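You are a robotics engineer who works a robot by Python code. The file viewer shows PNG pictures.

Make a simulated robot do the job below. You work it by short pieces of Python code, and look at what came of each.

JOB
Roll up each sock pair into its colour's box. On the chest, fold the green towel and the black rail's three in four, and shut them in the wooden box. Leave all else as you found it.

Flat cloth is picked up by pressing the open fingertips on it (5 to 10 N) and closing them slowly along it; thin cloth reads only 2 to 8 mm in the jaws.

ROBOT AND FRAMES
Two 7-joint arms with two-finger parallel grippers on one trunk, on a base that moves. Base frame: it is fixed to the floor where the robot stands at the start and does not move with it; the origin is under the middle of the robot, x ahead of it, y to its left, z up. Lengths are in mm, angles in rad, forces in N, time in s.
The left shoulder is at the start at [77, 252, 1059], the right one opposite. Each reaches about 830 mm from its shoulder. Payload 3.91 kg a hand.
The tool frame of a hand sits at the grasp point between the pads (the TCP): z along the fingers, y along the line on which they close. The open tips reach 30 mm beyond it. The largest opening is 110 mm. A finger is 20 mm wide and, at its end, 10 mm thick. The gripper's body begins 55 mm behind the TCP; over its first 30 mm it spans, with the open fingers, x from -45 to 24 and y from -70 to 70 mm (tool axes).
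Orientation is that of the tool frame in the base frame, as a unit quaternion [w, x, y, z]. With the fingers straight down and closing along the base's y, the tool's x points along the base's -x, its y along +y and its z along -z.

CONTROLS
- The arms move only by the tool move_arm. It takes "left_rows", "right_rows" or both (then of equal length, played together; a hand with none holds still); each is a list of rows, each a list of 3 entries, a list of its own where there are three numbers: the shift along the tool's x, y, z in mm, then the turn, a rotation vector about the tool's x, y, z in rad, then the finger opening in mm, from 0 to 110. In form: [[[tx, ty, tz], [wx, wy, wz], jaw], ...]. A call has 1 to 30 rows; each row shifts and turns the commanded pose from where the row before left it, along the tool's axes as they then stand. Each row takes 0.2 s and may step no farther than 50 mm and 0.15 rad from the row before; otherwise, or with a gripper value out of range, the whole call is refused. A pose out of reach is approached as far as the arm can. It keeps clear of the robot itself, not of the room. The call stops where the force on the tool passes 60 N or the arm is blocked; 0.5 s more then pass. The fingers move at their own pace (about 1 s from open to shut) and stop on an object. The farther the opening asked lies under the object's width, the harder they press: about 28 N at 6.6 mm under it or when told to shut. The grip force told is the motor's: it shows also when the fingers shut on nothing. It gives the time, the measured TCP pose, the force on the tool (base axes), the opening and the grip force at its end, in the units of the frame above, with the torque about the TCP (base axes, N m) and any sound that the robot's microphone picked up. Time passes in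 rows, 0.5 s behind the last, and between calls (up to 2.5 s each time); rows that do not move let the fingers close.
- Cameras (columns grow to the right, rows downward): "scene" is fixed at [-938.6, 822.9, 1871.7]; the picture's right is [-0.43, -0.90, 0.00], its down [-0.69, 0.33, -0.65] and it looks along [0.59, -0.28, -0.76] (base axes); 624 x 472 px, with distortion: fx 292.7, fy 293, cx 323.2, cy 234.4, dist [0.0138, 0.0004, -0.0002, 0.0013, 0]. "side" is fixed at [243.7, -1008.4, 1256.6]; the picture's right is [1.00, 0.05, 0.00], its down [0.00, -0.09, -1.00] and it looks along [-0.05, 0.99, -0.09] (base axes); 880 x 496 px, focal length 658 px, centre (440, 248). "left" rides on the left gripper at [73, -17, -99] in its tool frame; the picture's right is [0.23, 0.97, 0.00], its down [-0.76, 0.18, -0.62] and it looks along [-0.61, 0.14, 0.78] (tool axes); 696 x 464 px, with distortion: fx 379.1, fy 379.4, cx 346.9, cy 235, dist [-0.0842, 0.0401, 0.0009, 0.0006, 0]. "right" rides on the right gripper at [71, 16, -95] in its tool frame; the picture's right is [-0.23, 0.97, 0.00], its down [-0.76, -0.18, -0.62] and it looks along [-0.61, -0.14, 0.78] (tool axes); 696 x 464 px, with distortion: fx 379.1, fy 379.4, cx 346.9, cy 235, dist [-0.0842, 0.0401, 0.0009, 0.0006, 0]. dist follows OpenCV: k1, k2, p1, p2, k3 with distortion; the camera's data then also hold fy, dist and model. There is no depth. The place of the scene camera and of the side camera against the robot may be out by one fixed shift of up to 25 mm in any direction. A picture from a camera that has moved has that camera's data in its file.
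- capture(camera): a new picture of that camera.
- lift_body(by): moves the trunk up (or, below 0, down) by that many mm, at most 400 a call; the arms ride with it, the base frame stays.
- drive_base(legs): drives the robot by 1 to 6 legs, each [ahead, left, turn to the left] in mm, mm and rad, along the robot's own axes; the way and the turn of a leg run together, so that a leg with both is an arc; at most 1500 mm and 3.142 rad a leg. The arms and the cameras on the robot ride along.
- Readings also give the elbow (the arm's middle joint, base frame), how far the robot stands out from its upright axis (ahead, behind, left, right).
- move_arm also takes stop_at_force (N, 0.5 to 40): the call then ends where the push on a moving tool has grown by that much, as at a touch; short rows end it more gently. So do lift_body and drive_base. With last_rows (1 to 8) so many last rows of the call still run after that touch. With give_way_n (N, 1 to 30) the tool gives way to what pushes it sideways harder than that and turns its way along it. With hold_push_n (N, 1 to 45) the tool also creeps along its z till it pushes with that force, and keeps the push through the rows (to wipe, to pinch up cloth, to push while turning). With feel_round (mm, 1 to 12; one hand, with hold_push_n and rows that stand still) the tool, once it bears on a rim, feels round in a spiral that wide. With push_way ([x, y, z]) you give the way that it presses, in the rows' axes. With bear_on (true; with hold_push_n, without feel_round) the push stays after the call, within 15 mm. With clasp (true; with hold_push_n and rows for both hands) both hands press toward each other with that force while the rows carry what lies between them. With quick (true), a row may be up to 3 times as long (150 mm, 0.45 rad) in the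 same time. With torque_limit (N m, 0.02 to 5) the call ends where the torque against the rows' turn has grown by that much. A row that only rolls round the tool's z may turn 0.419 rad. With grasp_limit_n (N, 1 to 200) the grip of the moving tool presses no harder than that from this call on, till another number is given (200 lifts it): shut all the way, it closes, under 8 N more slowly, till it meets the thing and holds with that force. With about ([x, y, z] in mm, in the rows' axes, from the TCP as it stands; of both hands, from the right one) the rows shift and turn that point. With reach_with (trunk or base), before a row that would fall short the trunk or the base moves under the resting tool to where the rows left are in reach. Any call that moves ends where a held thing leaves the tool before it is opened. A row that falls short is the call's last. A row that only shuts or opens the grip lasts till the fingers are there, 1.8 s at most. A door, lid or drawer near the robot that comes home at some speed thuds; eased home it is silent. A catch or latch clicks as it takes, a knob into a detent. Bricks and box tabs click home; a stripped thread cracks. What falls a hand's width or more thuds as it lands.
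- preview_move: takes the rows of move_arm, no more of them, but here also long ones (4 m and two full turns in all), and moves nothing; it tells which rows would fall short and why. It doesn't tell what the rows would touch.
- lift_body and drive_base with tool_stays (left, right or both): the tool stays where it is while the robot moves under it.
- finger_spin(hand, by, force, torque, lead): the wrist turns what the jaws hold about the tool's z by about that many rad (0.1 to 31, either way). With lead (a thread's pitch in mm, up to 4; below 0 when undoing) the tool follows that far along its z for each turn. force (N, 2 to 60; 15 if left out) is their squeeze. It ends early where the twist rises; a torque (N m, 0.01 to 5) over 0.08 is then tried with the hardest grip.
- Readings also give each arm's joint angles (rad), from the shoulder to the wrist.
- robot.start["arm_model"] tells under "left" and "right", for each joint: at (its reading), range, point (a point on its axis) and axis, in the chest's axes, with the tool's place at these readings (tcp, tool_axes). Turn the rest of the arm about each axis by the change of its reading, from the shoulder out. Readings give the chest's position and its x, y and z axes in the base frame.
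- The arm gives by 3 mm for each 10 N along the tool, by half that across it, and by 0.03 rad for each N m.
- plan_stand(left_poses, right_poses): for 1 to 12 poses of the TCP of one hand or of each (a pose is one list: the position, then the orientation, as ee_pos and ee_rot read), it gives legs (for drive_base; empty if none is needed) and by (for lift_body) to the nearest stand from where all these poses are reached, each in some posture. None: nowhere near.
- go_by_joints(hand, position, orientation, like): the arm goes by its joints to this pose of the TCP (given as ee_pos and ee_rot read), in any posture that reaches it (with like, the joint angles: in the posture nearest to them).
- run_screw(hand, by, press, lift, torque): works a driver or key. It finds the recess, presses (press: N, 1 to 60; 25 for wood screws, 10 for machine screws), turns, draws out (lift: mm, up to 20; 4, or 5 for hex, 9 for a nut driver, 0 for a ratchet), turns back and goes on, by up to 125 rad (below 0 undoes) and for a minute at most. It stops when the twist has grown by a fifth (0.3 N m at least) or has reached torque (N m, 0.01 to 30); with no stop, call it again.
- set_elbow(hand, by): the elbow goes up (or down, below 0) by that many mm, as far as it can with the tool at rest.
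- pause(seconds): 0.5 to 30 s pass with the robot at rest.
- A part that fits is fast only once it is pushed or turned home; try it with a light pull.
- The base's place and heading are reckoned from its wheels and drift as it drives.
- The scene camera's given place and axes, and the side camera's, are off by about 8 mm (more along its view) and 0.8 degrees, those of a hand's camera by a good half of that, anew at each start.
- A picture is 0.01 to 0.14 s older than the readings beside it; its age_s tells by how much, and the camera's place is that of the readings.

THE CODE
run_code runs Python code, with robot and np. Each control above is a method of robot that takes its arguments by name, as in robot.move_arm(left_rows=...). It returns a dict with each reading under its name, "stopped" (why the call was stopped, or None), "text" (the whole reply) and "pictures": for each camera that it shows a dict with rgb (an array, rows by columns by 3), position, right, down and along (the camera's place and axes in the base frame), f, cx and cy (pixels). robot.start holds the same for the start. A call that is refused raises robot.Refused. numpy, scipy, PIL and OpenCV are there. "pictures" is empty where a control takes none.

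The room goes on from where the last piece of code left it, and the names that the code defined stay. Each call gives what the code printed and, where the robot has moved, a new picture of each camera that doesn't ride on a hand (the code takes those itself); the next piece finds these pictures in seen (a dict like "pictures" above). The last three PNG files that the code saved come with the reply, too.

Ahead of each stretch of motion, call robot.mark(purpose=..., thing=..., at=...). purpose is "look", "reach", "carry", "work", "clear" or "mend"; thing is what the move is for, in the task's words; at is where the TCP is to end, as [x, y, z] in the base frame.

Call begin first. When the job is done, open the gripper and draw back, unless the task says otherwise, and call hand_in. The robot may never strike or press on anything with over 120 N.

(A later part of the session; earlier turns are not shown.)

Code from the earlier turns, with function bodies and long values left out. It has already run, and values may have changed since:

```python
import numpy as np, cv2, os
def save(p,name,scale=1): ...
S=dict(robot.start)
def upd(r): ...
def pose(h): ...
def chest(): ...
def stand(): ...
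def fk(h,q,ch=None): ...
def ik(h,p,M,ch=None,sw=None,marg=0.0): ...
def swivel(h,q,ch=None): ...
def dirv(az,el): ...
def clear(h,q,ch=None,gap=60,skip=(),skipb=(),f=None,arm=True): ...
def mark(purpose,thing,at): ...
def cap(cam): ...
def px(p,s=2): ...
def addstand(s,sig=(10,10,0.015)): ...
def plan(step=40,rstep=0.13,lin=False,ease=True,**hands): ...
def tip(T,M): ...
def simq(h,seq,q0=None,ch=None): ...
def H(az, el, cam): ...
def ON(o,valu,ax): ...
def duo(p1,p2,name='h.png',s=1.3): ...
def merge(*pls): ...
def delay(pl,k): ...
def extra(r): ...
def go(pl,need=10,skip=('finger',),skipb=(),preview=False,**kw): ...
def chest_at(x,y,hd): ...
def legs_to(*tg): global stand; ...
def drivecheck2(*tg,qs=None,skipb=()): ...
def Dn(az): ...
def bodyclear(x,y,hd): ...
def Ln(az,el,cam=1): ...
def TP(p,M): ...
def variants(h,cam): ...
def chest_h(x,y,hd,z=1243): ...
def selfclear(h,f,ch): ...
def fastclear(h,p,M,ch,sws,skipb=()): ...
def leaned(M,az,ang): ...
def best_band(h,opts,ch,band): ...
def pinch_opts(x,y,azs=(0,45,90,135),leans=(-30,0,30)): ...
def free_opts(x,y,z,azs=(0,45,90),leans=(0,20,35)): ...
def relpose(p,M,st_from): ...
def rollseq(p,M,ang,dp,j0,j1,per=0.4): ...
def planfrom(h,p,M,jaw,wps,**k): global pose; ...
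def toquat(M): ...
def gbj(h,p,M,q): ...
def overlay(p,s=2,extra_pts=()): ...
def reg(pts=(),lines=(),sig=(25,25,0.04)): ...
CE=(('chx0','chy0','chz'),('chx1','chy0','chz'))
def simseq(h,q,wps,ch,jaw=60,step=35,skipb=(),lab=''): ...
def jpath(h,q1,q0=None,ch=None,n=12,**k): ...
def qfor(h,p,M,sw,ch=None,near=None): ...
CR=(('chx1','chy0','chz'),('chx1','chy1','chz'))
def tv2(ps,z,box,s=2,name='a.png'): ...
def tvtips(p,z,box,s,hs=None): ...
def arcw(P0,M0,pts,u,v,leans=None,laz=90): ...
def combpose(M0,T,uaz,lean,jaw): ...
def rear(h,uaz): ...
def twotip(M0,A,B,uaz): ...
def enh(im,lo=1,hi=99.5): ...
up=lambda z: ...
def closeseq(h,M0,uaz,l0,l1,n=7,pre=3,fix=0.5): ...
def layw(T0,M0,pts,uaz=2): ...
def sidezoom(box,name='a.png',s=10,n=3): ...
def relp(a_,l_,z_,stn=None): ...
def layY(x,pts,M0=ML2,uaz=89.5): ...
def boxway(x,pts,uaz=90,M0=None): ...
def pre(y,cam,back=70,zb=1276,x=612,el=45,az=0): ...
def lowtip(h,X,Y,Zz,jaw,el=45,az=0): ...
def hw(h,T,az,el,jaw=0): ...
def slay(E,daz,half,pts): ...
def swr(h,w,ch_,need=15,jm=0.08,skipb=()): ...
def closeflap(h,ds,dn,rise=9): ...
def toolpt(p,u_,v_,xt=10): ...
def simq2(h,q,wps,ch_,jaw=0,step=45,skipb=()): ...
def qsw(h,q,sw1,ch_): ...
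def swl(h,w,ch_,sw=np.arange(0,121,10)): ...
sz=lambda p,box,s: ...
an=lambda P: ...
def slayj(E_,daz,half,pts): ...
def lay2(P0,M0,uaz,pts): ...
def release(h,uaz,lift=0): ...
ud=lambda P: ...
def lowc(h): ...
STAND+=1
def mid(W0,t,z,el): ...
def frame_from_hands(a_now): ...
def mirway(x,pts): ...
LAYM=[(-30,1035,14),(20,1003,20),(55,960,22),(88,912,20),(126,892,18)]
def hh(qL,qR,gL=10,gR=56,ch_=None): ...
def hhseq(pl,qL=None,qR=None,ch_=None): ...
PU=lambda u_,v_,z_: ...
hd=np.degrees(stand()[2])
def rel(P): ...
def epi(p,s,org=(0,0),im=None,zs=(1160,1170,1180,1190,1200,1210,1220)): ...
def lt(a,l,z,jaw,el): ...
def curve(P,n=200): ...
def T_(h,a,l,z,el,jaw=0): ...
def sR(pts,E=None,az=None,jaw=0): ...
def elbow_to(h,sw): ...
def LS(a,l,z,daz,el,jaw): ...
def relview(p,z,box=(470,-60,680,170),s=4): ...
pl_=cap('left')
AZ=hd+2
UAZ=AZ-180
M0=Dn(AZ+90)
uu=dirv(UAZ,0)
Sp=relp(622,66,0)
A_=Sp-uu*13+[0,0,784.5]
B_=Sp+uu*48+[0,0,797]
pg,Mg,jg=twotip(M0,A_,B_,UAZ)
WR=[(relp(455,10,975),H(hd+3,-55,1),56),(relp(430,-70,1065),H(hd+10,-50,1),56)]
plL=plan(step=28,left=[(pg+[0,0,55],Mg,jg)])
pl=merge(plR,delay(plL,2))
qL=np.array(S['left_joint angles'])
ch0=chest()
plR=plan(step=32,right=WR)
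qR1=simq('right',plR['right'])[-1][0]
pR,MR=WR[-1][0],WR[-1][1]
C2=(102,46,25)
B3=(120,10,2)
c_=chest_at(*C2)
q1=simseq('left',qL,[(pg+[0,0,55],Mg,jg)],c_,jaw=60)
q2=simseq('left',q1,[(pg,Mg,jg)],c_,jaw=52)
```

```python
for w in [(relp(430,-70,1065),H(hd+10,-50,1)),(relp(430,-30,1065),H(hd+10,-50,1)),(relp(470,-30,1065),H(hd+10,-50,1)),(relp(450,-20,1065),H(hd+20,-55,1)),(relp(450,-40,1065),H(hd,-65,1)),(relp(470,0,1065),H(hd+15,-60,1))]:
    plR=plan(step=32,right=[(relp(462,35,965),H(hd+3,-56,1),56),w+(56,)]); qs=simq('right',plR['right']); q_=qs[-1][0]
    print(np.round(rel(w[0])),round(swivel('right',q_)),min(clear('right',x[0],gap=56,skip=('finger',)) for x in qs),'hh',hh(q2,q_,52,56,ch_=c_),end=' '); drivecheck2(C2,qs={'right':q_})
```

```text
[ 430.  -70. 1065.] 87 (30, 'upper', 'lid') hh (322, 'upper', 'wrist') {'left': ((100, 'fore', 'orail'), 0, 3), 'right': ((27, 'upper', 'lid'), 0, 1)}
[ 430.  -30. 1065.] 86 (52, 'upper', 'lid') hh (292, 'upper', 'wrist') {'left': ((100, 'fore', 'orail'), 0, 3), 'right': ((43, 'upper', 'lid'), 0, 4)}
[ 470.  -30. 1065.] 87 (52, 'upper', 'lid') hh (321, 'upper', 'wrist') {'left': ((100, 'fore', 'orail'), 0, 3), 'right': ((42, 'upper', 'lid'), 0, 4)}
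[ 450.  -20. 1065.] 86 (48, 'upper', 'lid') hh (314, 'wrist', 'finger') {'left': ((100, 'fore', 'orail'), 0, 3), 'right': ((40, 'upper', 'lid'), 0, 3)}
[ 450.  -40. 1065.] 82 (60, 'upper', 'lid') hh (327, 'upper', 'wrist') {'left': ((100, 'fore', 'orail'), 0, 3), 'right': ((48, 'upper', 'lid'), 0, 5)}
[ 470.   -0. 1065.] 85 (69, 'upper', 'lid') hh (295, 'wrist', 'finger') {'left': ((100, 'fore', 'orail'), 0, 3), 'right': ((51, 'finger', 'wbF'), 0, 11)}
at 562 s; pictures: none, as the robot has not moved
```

```python
wR=(relp(450,-40,1065),H(hd,-65,1),56)
mark('clear','orange towel',wR[0])
r=go(plan(step=35,right=[(relp(460,30,965),H(hd,-59,1),56),wR]))
assert drivecheck2(C2)>30
mark('reach','orange towel',pg)
r=upd(robot.drive_base(legs=legs_to(C2))); print(r['stopped'],stand())
STAND+=1; addstand(STAND)
pl_=cap('left'); pr_=cap('right'); save(overlay(pl_),'a.png'); save(overlay(pr_),'b.png'); print(pose('left')[0])
```

```text
right 7 rows, clear ((60, 'upper', 'lid'), 6) short [] sw 82
   >> ["right joints allow a turn about the tool's z of: [3.316, -3.142]", 'stops so far: 2']
{'left': ((100, 'fore', 'orail'), 0, 3), 'right': ((48, 'upper', 'lid'), 0, 6)}
None (np.float64(103.76091280099801), np.float64(37.608745330693765), np.float64(0.4312127369057722))
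[459.7 509.1 958.7]
at 566 s; pictures: scene, side, a.png, b.png
```

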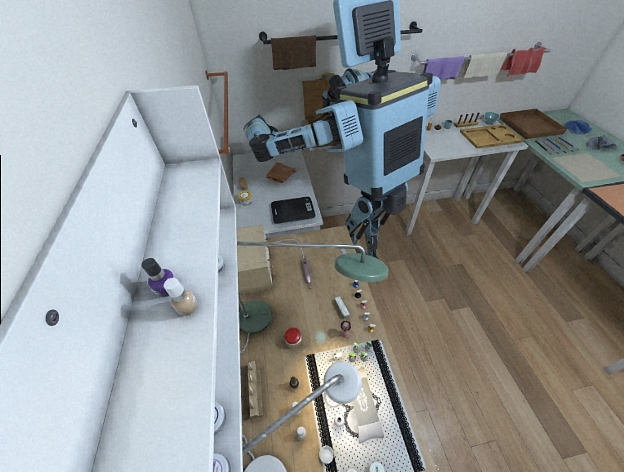

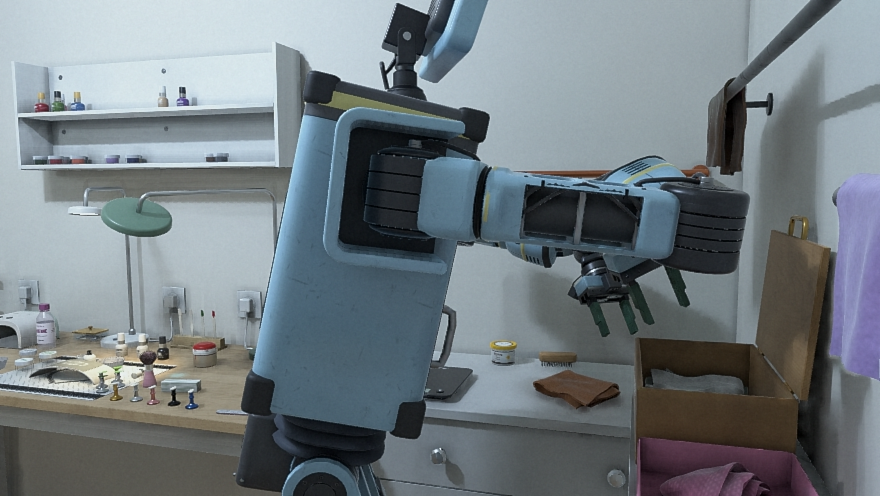

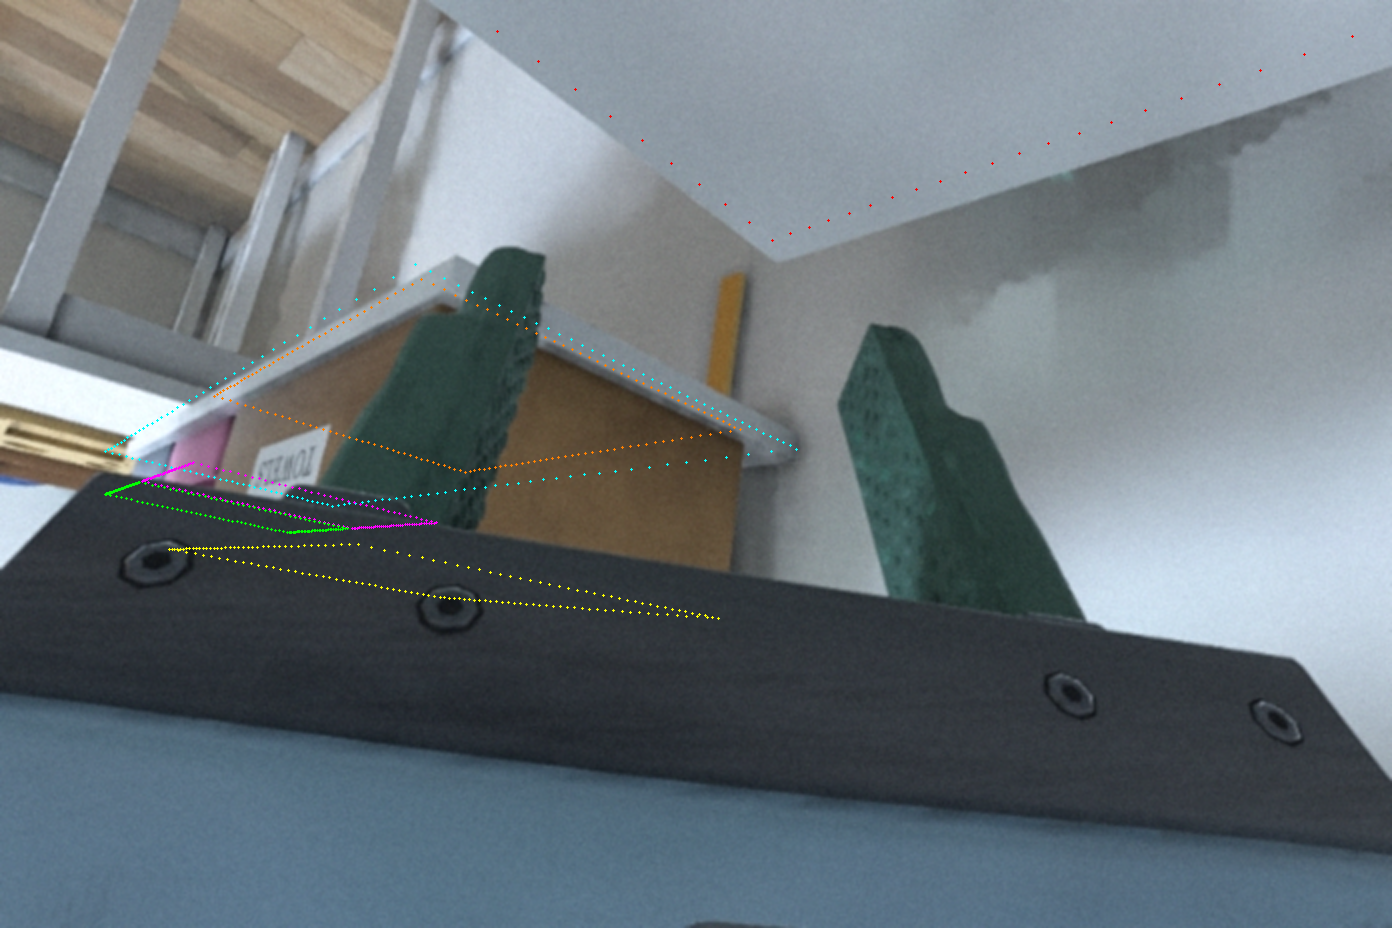

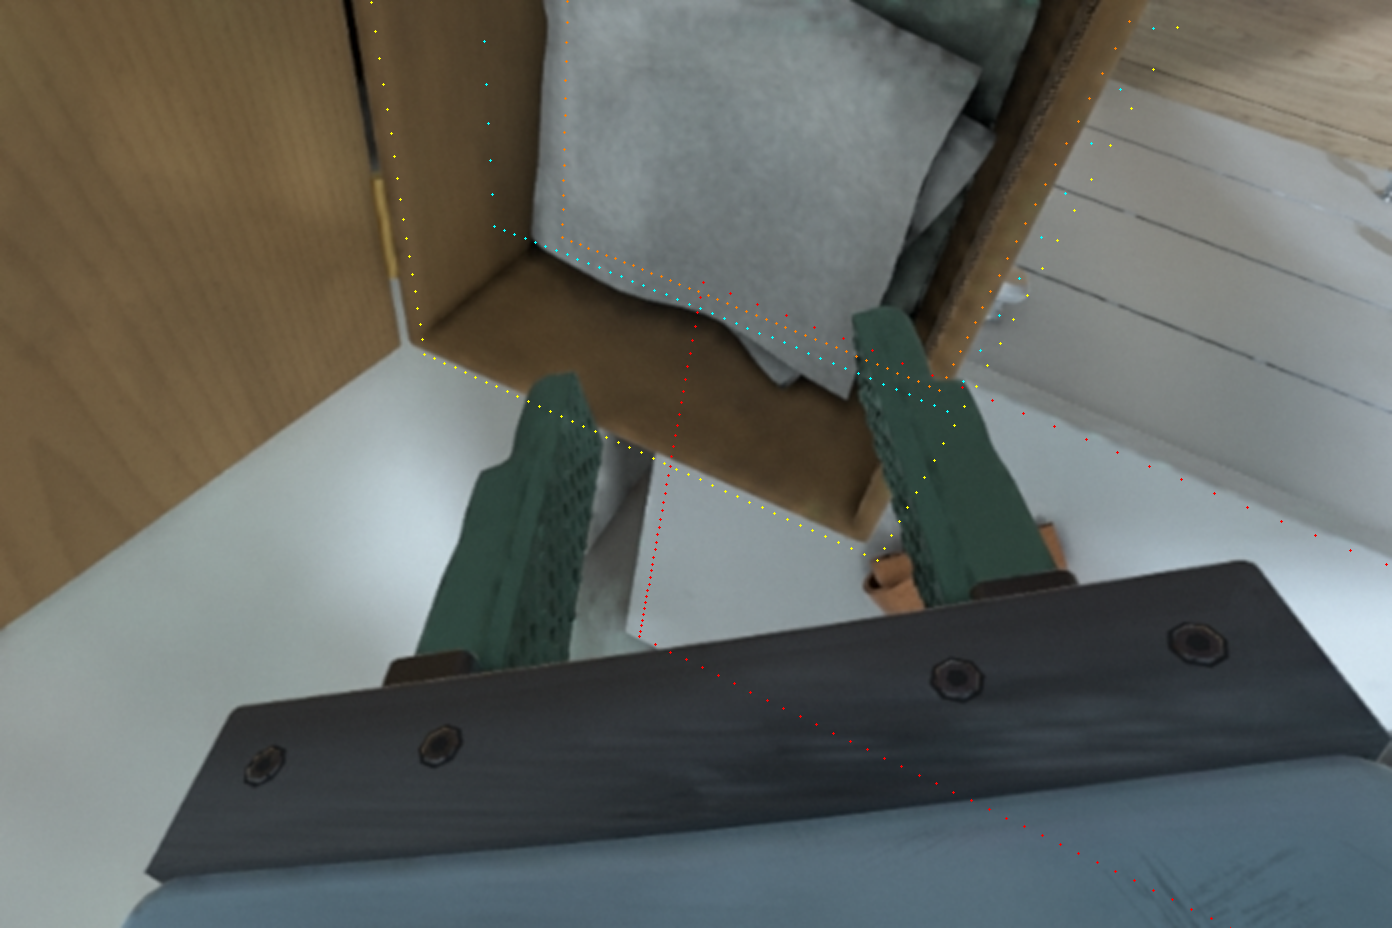

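```python
l_=px(pl_,2); r_=px(pr_,2)
reg(pts=[(('chx1','chy0','chz'),l_(778,262)),(('chx1','chy1','chz'),r_(626,631)),(('bx1','by1','bz1'),r_(410,345)),(('bx0','by1','bz1'),r_(866,541))],lines=[CR+(l_(1385,70),),CE+(l_(430,3),),CE+(r_(1385,548),)])
mark('reach','orange towel',pg)
r=go(plan(step=28,left=[(pg+[0,0,45],Mg,jg)]))
pl_=cap('left'); save(pl_,'a.png',2)
save(tvtips(pl_,798,(290,420,500,640),4),'b.png')
```

```text
res px [-3.  -5.9  3.5 -0.7 -1.5 -4.8 -2.2  0.3  9.   2.6  2.2] stand [104.  38.] 24.7 -> [96. 43.] 24.7
left 7 rows, clear ((95, 'upper', 'orail'), 1) short [] sw 93
   >> ["left joints allow a turn about the tool's z of: [2.269, -3.491]", 'stops so far: 2']
at 568 s; pictures: scene, side, a.png, b.png
```

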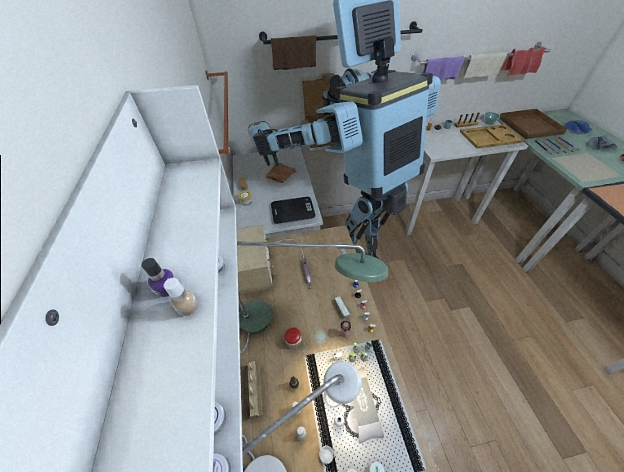

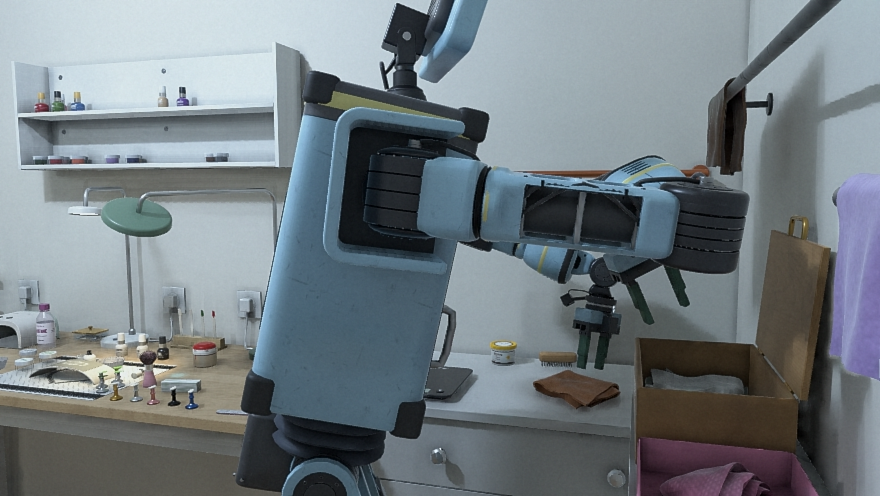

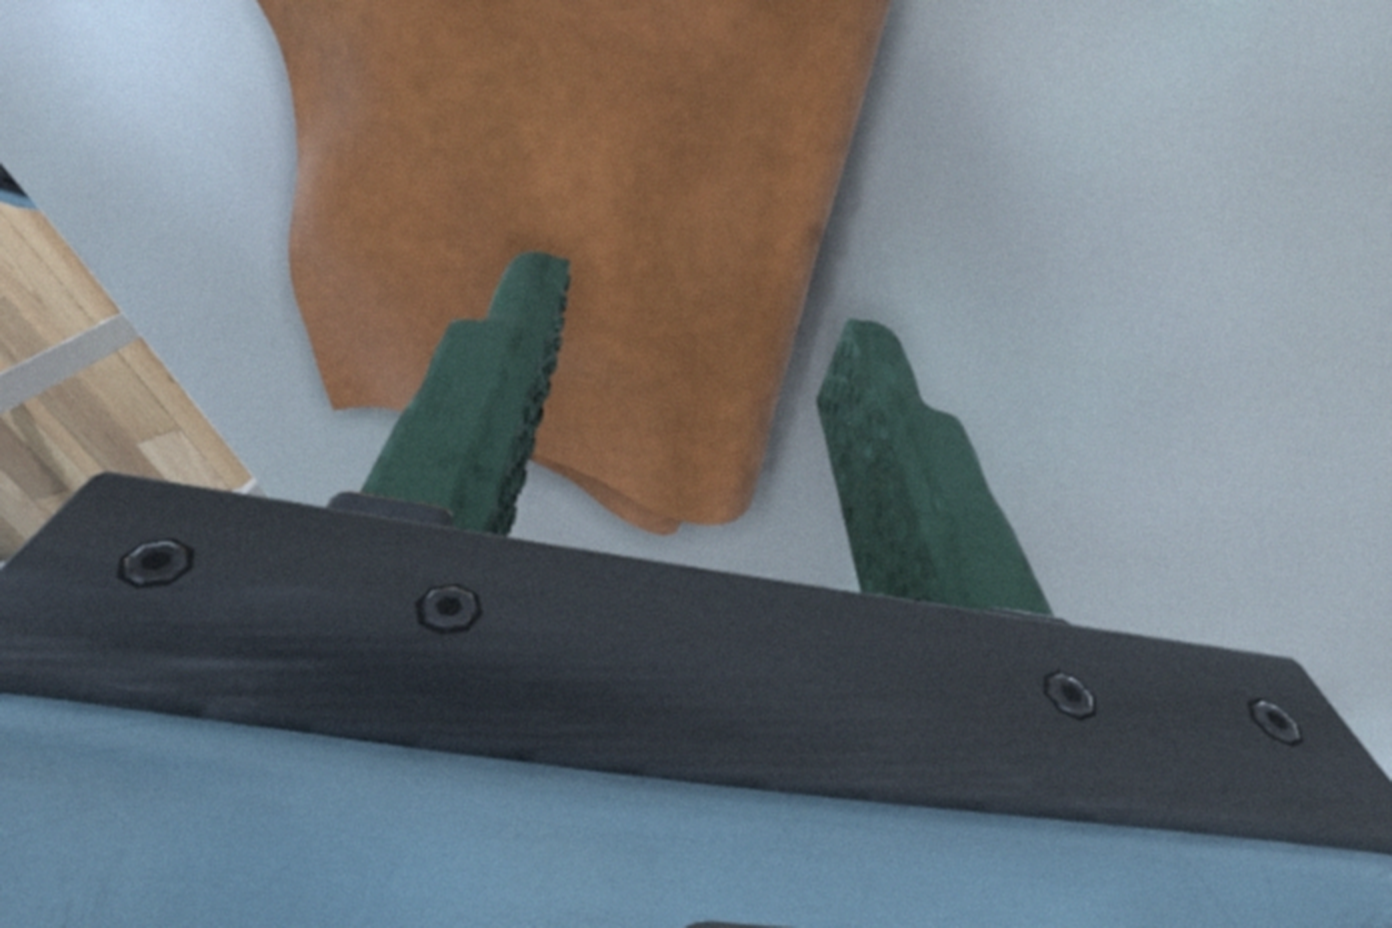

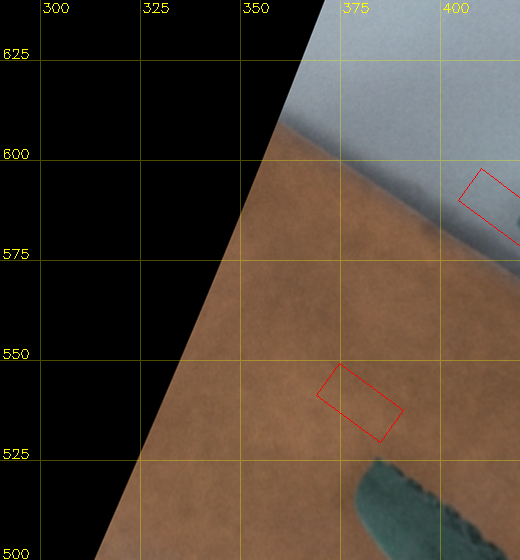

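```python
l_=px(pl_,2); vv_=dirv(UAZ+90,0)
def uv(P): d=np.array(P)-Sp; return [round(float(d@uu),1),round(float(d@vv_),1)]
print('spine',[uv(ON(l_(*u),797,2)) for u in [(888,3),(850,140),(815,265),(780,400),(752,500)]])
print('end',uv(ON(l_(720,522),806,2)),'inner end',uv(ON(l_(668,534),799,2)),'A',uv(ON(l_(333,408),793,2)),'edge',[uv(ON(l_(*u),797,2)) for u in [(262,3),(298,150),(290,260)]])
p,M=pose('left'); g_=S['left_finger_gap']; print([ (uv(p+M@[0,sg*(g_/2+5),30]),round((p+M@[0,sg*(g_/2+5),30])[2],1)) for sg in(-1,1)])
```

```text
spine [[2.4, -58.1], [1.0, -32.6], [-0.6, -4.7], [-3.3, 31.8], [-5.3, 65.4]]
end [1.7, 68.9] inner end [14.8, 85.1] A [124.3, 81.6] edge [[132.4, -27.2], [126.4, 3.2], [131.2, 33.3]]
[([47.3, -0.4], np.float64(842.0)), ([-13.0, -0.3], np.float64(829.9))]
at 568 s; pictures: none, as the robot has not moved
```

```python
Sp=Sp-uu*0.8+vv_*3; AZ+=3.5; UAZ=AZ-180; M0=Dn(AZ+90); uu=dirv(UAZ,0); vv_=dirv(UAZ+90,0)
A_=Sp-uu*13+[0,0,784.5]; B_=Sp+uu*47+[0,0,797]; pg,Mg,jg=twotip(M0,A_,B_,UAZ)
r=go(plan(step=16,left=[(pg+[0,0,2.5],Mg,jg)])); print(S['left_wrist_force'])
l0=np.degrees(np.arctan2(12.5,60))
mark('work','orange towel',pg)
r=go({'left':closeseq('left',M0,UAZ,l0,3,pre=3)},hold_push_n=7); print(S['left_finger_gap'],S['left_wrist_force'],pose('left')[0]+30*pose('left')[1][:,2])
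pl_=cap('left'); save(pl_,'a.png',2); ps=sidezoom((520,330,640,420),'c.png',9)
```

```text
left 4 rows, clear ((84, 'body', 'chest'), 3) short [] sw 92
   >> ["left joints allow a turn about the tool's z of: [2.269, -3.491]", 'stops so far: 2']
[-0.2, 0.6, 1.5]
left 10 rows, clear ((83, 'body', 'chest'), 0) short [] sw 95
   >> ["left joints allow a turn about the tool's z of: [2.443, -3.491]", 'stops so far: 2']
   off left [ 0.6 -1.9 -2.6] 0.01
9.4 [-0.3, -1.1, 8.8] [402.9 559.4 796.6]
at 572 s; pictures: scene, side, a.png, c.png
```

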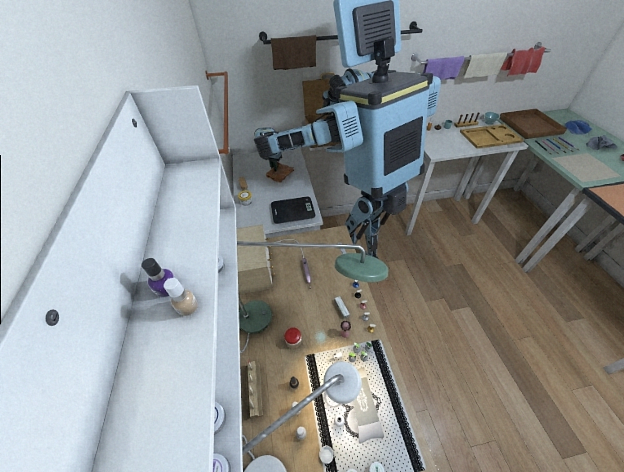

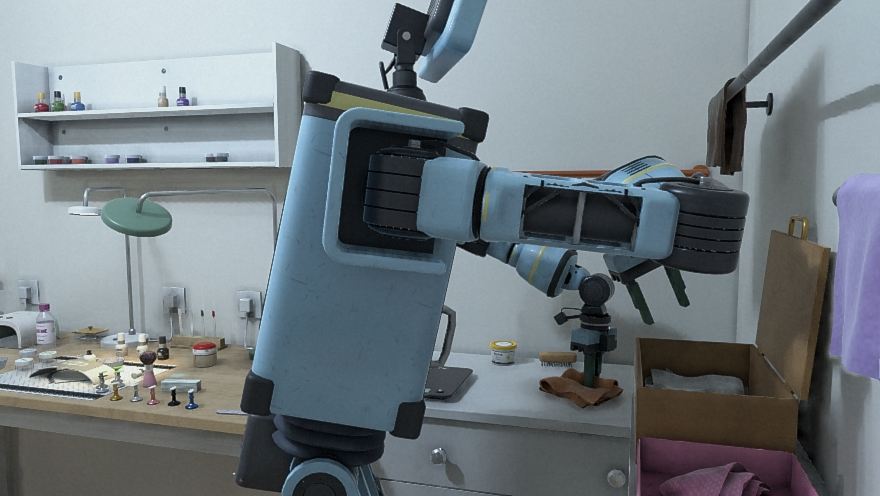

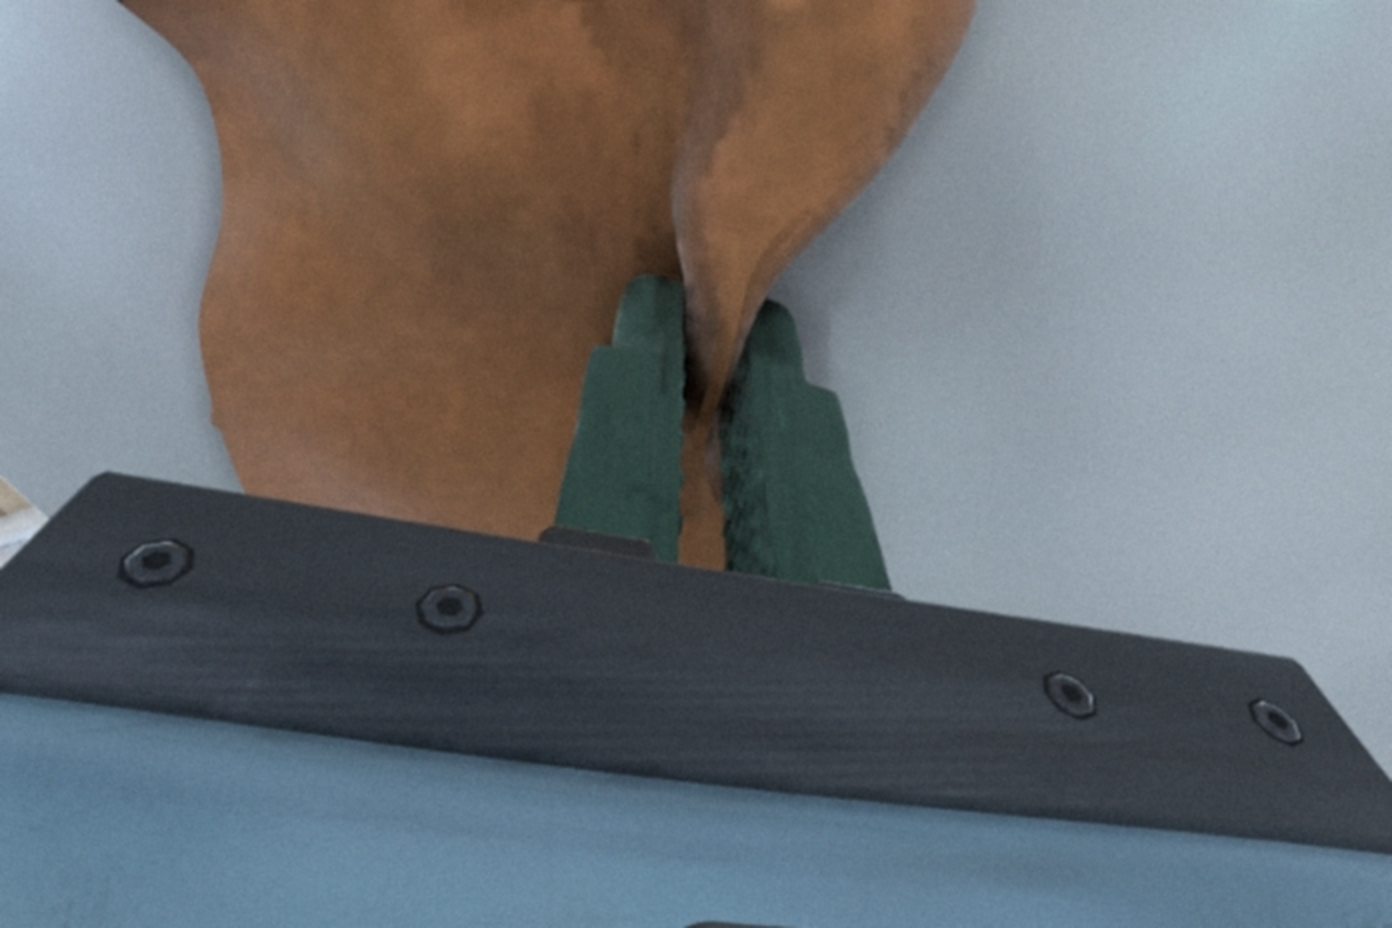

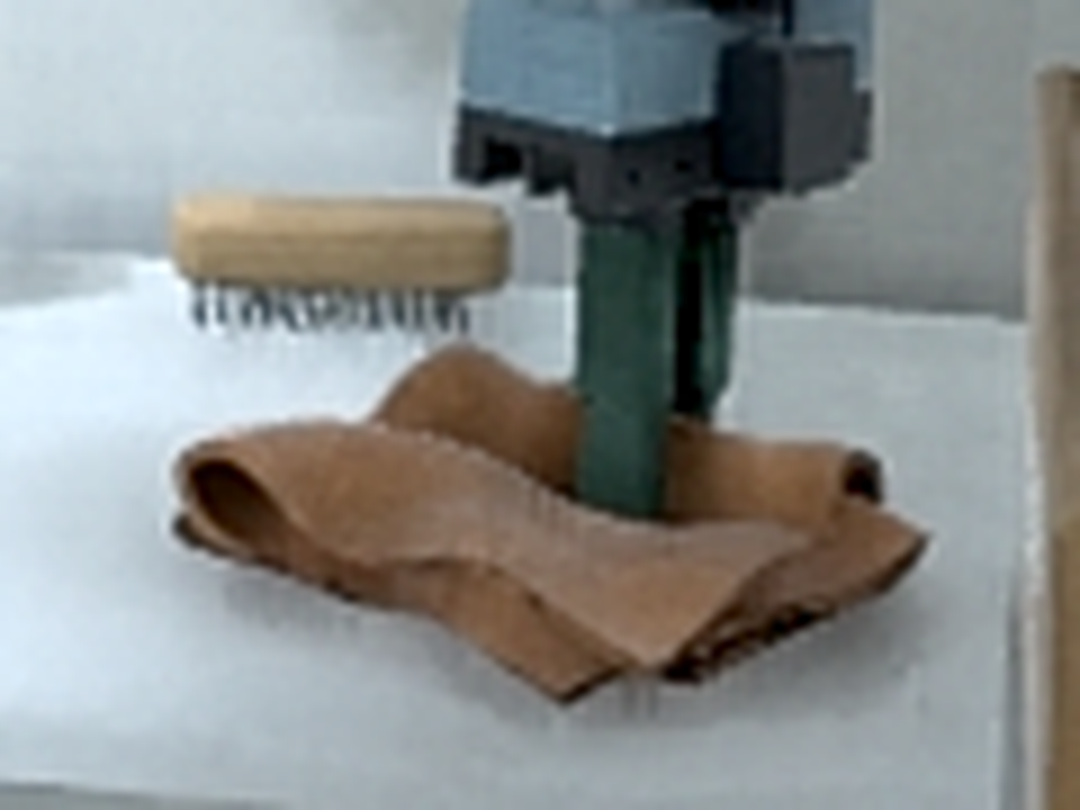

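```python
hd=np.degrees(stand()[2]); p,M=pose('left'); T0=p+30*M[:,2]
W=[(tip(T0+uu*22+[0,0,55],M),M,0),(tip(T0+uu*55+[0,0,150],Dn(AZ+100)),Dn(AZ+100),0),(tip(relp(415,290,1050),Dn(185)),Dn(185),0),(tip(relp(410,185,1100),Dn(178+hd)),Dn(178+hd),0)]
pl=plan(step=30,left=W); print(hhseq(pl)); qs=simq('left',pl['left']); drivecheck2(B3,qs={'left':qs[-1][0]})
mark('carry','orange towel',W[-1][0])
r=go(pl); print(S['left_finger_gap'],pose('left')[0])
pl_=cap('left'); pr_=cap('right'); duo(pl_,pr_,'a.png',1); ps=sidezoom((530,230,680,360),'c.png',7)
```

```text
((99, 'body', 'wrist'), 14)
{'left': ((35, 'wrist', 'brown'), 0, 15), 'right': ((52, 'finger', 'wbR'), 0, 13)}
left 15 rows, clear ((48, 'upper', 'orail'), 9) short [] sw 83
   >> ["left joints allow a turn about the tool's z of: [4.189, -1.745]", 'stops so far: 2']
   off left [-0.2  1.4 -4.2] 0.003
9.0 [ 391.5  383.7 1125.8]
at 577 s; pictures: scene, side, a.png, c.png
```

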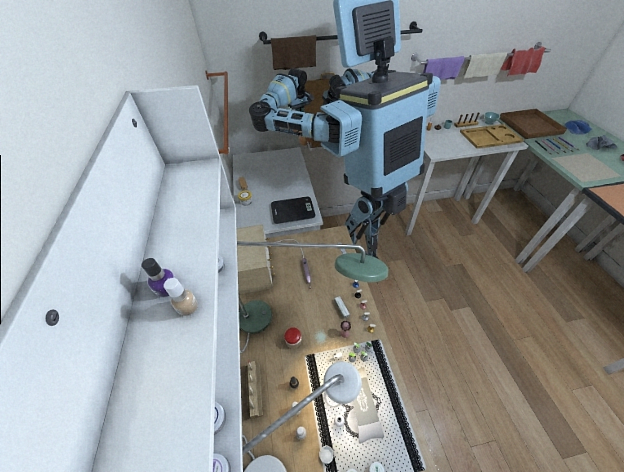

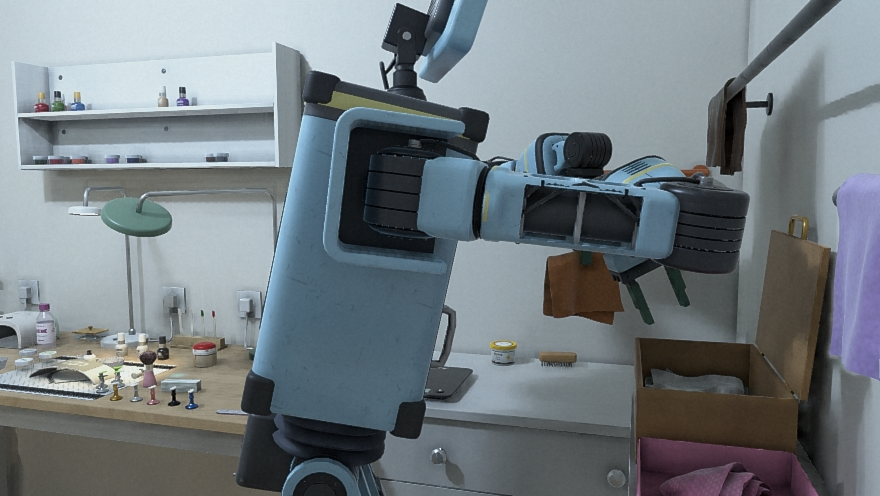

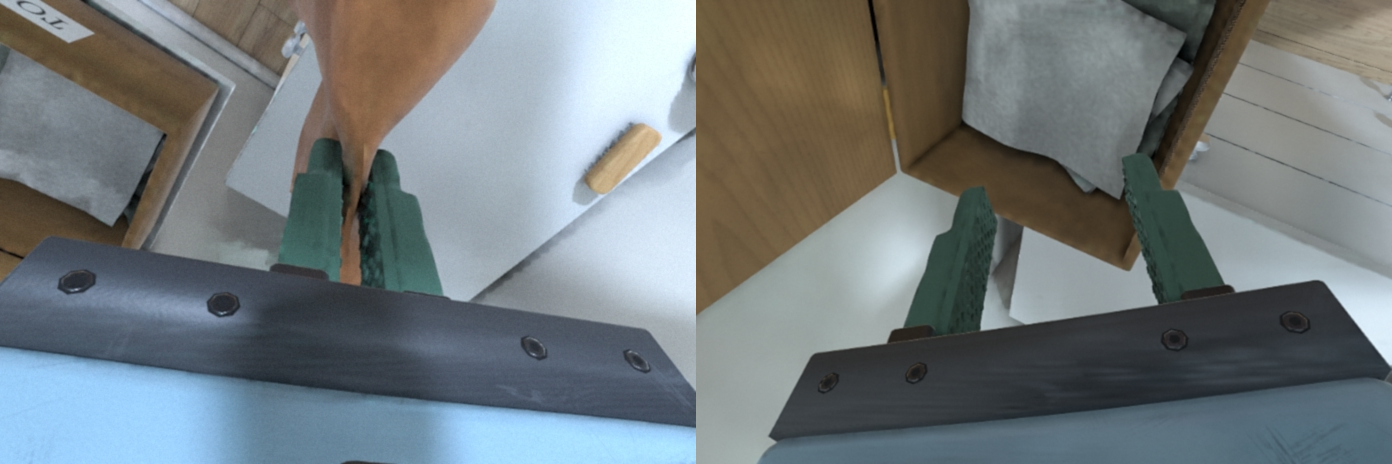

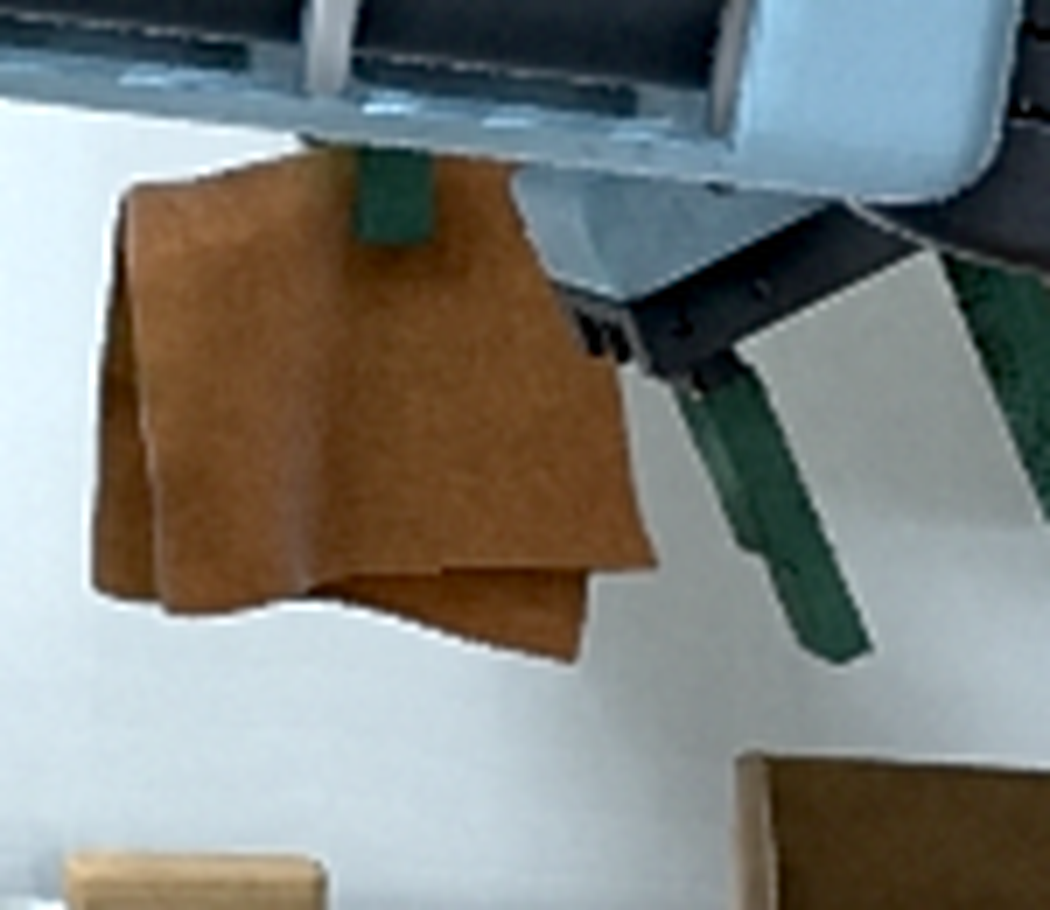

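```python
assert drivecheck2(B3)>25
mark('carry','orange towel',[584,126,922])
r=upd(robot.drive_base(legs=legs_to(B3))); print(r['stopped'],stand(),S['left_finger_gap'])
STAND+=1; addstand(STAND)
pl_=cap('left'); pr_=cap('right'); save(overlay(pl_),'a.png'); save(overlay(pr_),'b.png'); print(pose('left')[0]); ps=sidezoom((600,220,840,440),'c.png',4)
```

```text
{'left': ((35, 'wrist', 'brown'), 0, 15), 'right': ((52, 'finger', 'wbR'), 0, 13)}
None (np.float64(117.43440147713208), np.float64(17.767485510802807), np.float64(0.02279784519318509)) 9.0
[ 523.3  206.5 1125.6]
at 581 s; pictures: scene, side, a.png, b.png, c.png
```

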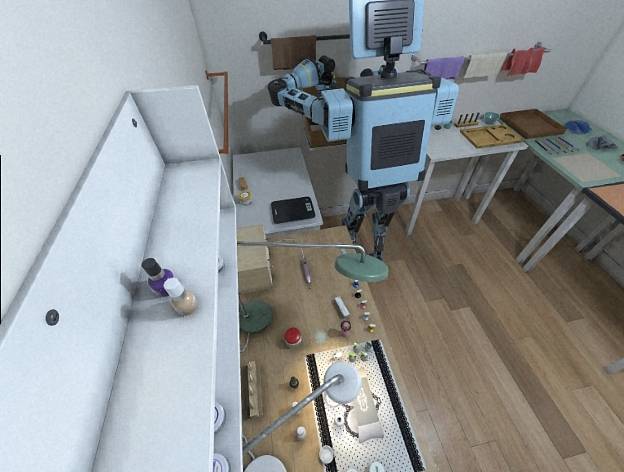

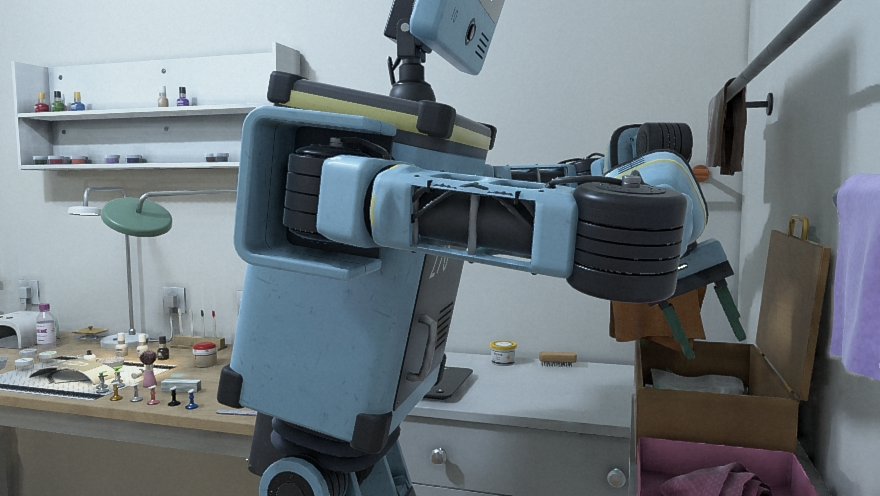

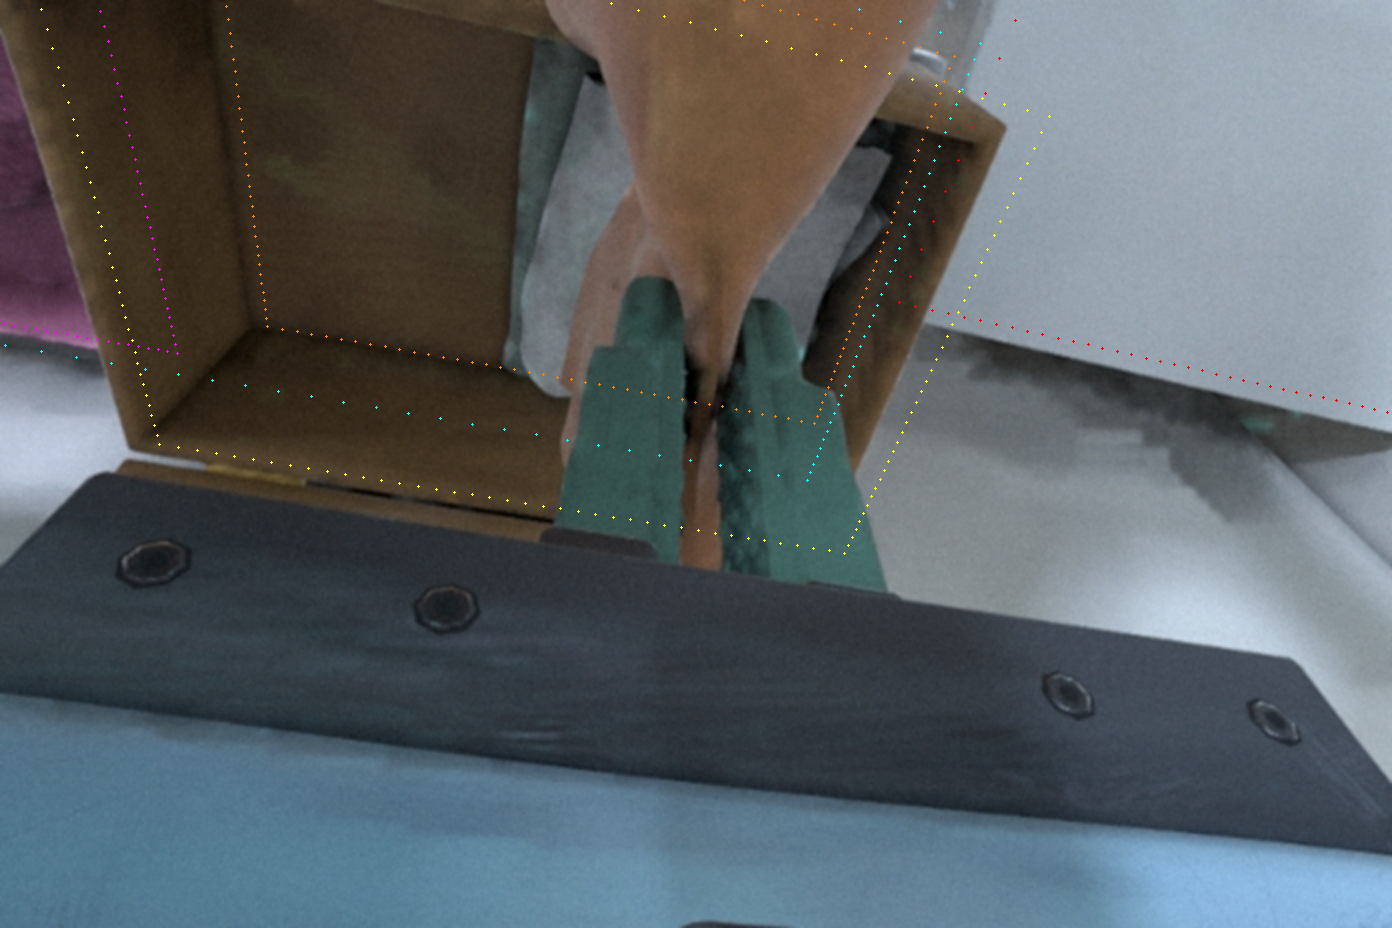

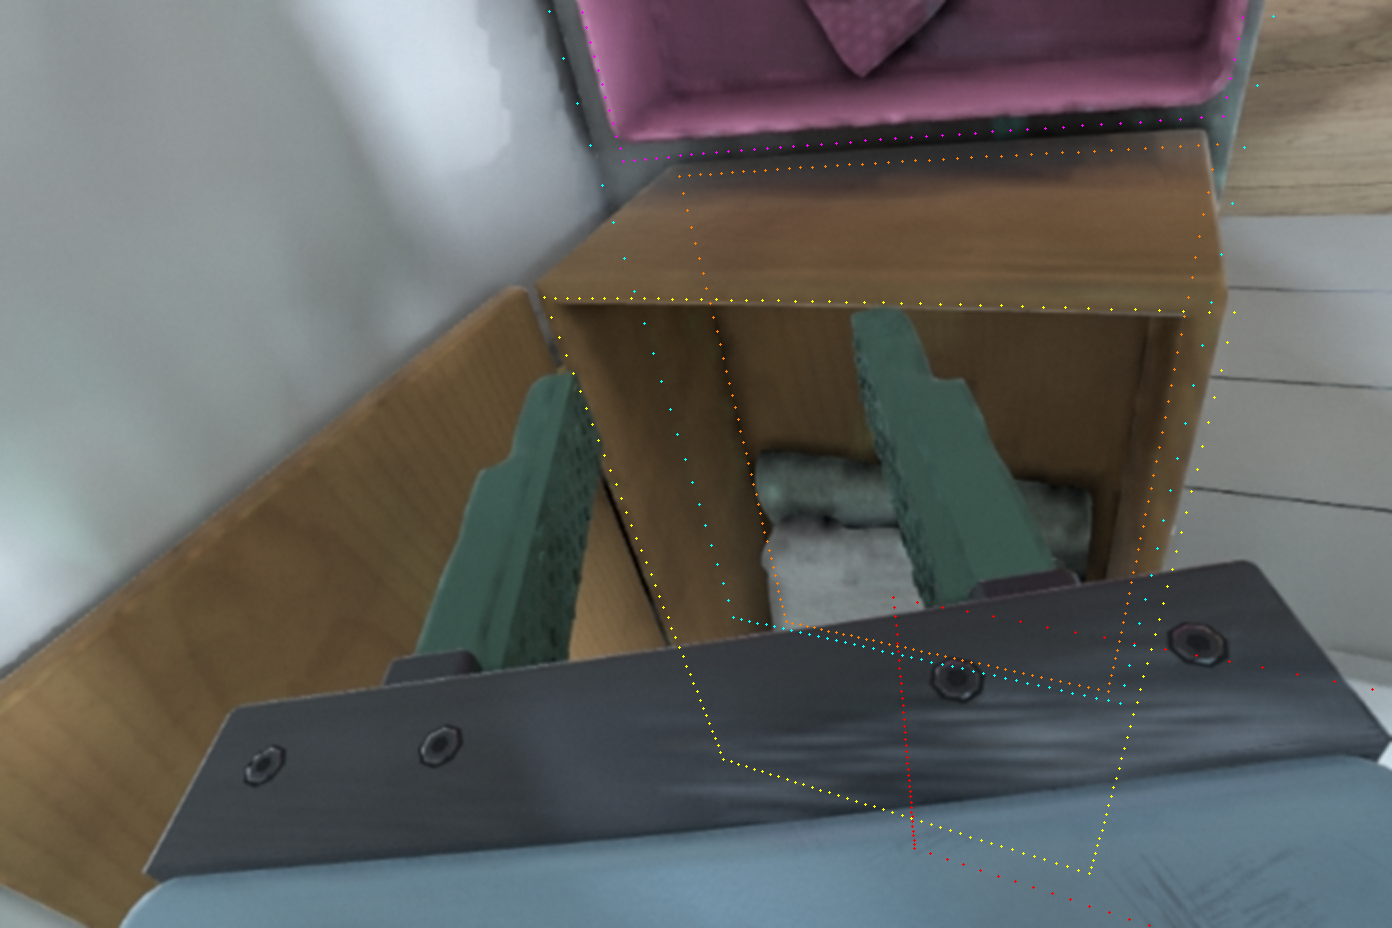

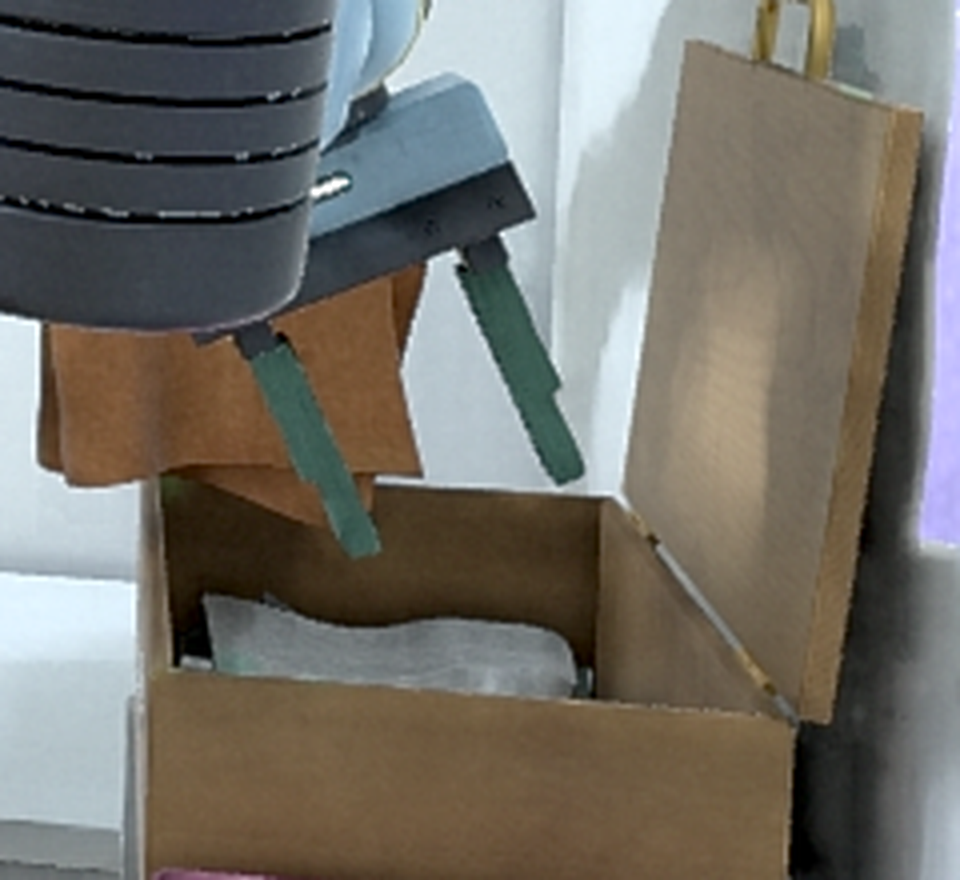

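```python
l_=px(pl_,2); r_=px(pr_,2); s_=sz(ps,(600,220),4)
reg(pts=[(('bx1','by0','bz1'),l_(130,448)),(('bx0','by1','bz1'),l_(1006,126)),(('bx1','by0','bz1'),r_(538,283)),(('bx0','by0','bz1'),r_(1226,287))],lines=[CR+(l_(1385,432),)])
hd=np.degrees(stand()[2]); p,M=pose('left'); print('Ltip',p+30*M[:,2])
print('green spine',[np.round(ON(l_(*u),890,2)).tolist() for u in [(535,45),(515,200),(503,360)]],[np.round(ON(r_(*u),890,2)).tolist() for u in [(760,452),(870,460),(1088,490)]])
print('floor',[np.round(ON(l_(*u),874,2)).tolist() for u in [(250,328),(380,350),(215,50)]])
print('towel X',[np.round(ON(s_(*u),p[1],1)).tolist() for u in [(38,465),(422,475),(428,265),(370,535)]])
print(LAYM)
qL=np.array(S['left_joint angles']); qR=np.array(S['right_joint angles']); ch0=chest()
wR=(relp(400,-280,1080),H(hd,-65,1),56)
pl=merge(plan(step=35,right=[wR]),delay(plan(step=30,left=mirway(575,[(-25,1100,8)])),2)); print(hhseq(pl))
q1=simq('left',pl['left'])[-1][0]; q2=simq('right',pl['right'])[-1][0]
simseq('right',qR,[wR],ch0); simseq('left',qL,mirway(575,[(-25,1100,8)]),ch0,jaw=0); q3=simseq('left',q1,mirway(584,LAYM),ch0,jaw=0,step=15)
```

```text
res px [ 4.4 -1.3  7.7  1.9 -4.5 -4.5  0.7 -0.8  2.2] stand [117.  18.] 1.3 -> [115.  20.] 2.0
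Ltip [ 518.4  213.6 1095.6]
green spine [[514.0, 147.0, 890.0], [578.0, 145.0, 890.0], [661.0, 146.0, 890.0]] [[658.0, 147.0, 890.0], [602.0, 143.0, 890.0], [509.0, 145.0, 890.0]]
floor [[680.0, 12.0, 874.0], [679.0, 80.0, 874.0], [547.0, 13.0, 874.0]]
towel X [[443.0, 214.0, 992.0], [595.0, 214.0, 997.0], [594.0, 214.0, 1084.0], [576.0, 214.0, 971.0]]
[(-30, 1035, 14), (20, 1003, 20), (55, 960, 22), (88, 912, 20), (126, 892, 18)]
((120, 'body', 'wrist'), 0)
     right 8 clear ((84, 'body', 'lid'), 0) self 90 short [] jm 0.15 minq4 2.0 sw [82, 83, 85] [1.6, 1.2, -1.3, 2.4, 1.2, -1.5, -0.4]
     left 8 clear ((28, 'wrist', 'brail'), 7) self 50 short [] jm 0.24 minq4 1.42 sw [82, 82, 82] [1.8, 0.1, -1.4, 1.4, 1.6, -1.6, 1.3]
     left 21 clear ((35, 'cam', 'wbF'), 20) self 51 short [] jm 0.38 minq4 1.43 sw [82, 77, 81] [1.4, 0.6, -1.5, 1.6, 1.4, -1.2, 1.0]
at 581 s; pictures: none, as the robot has not moved
```

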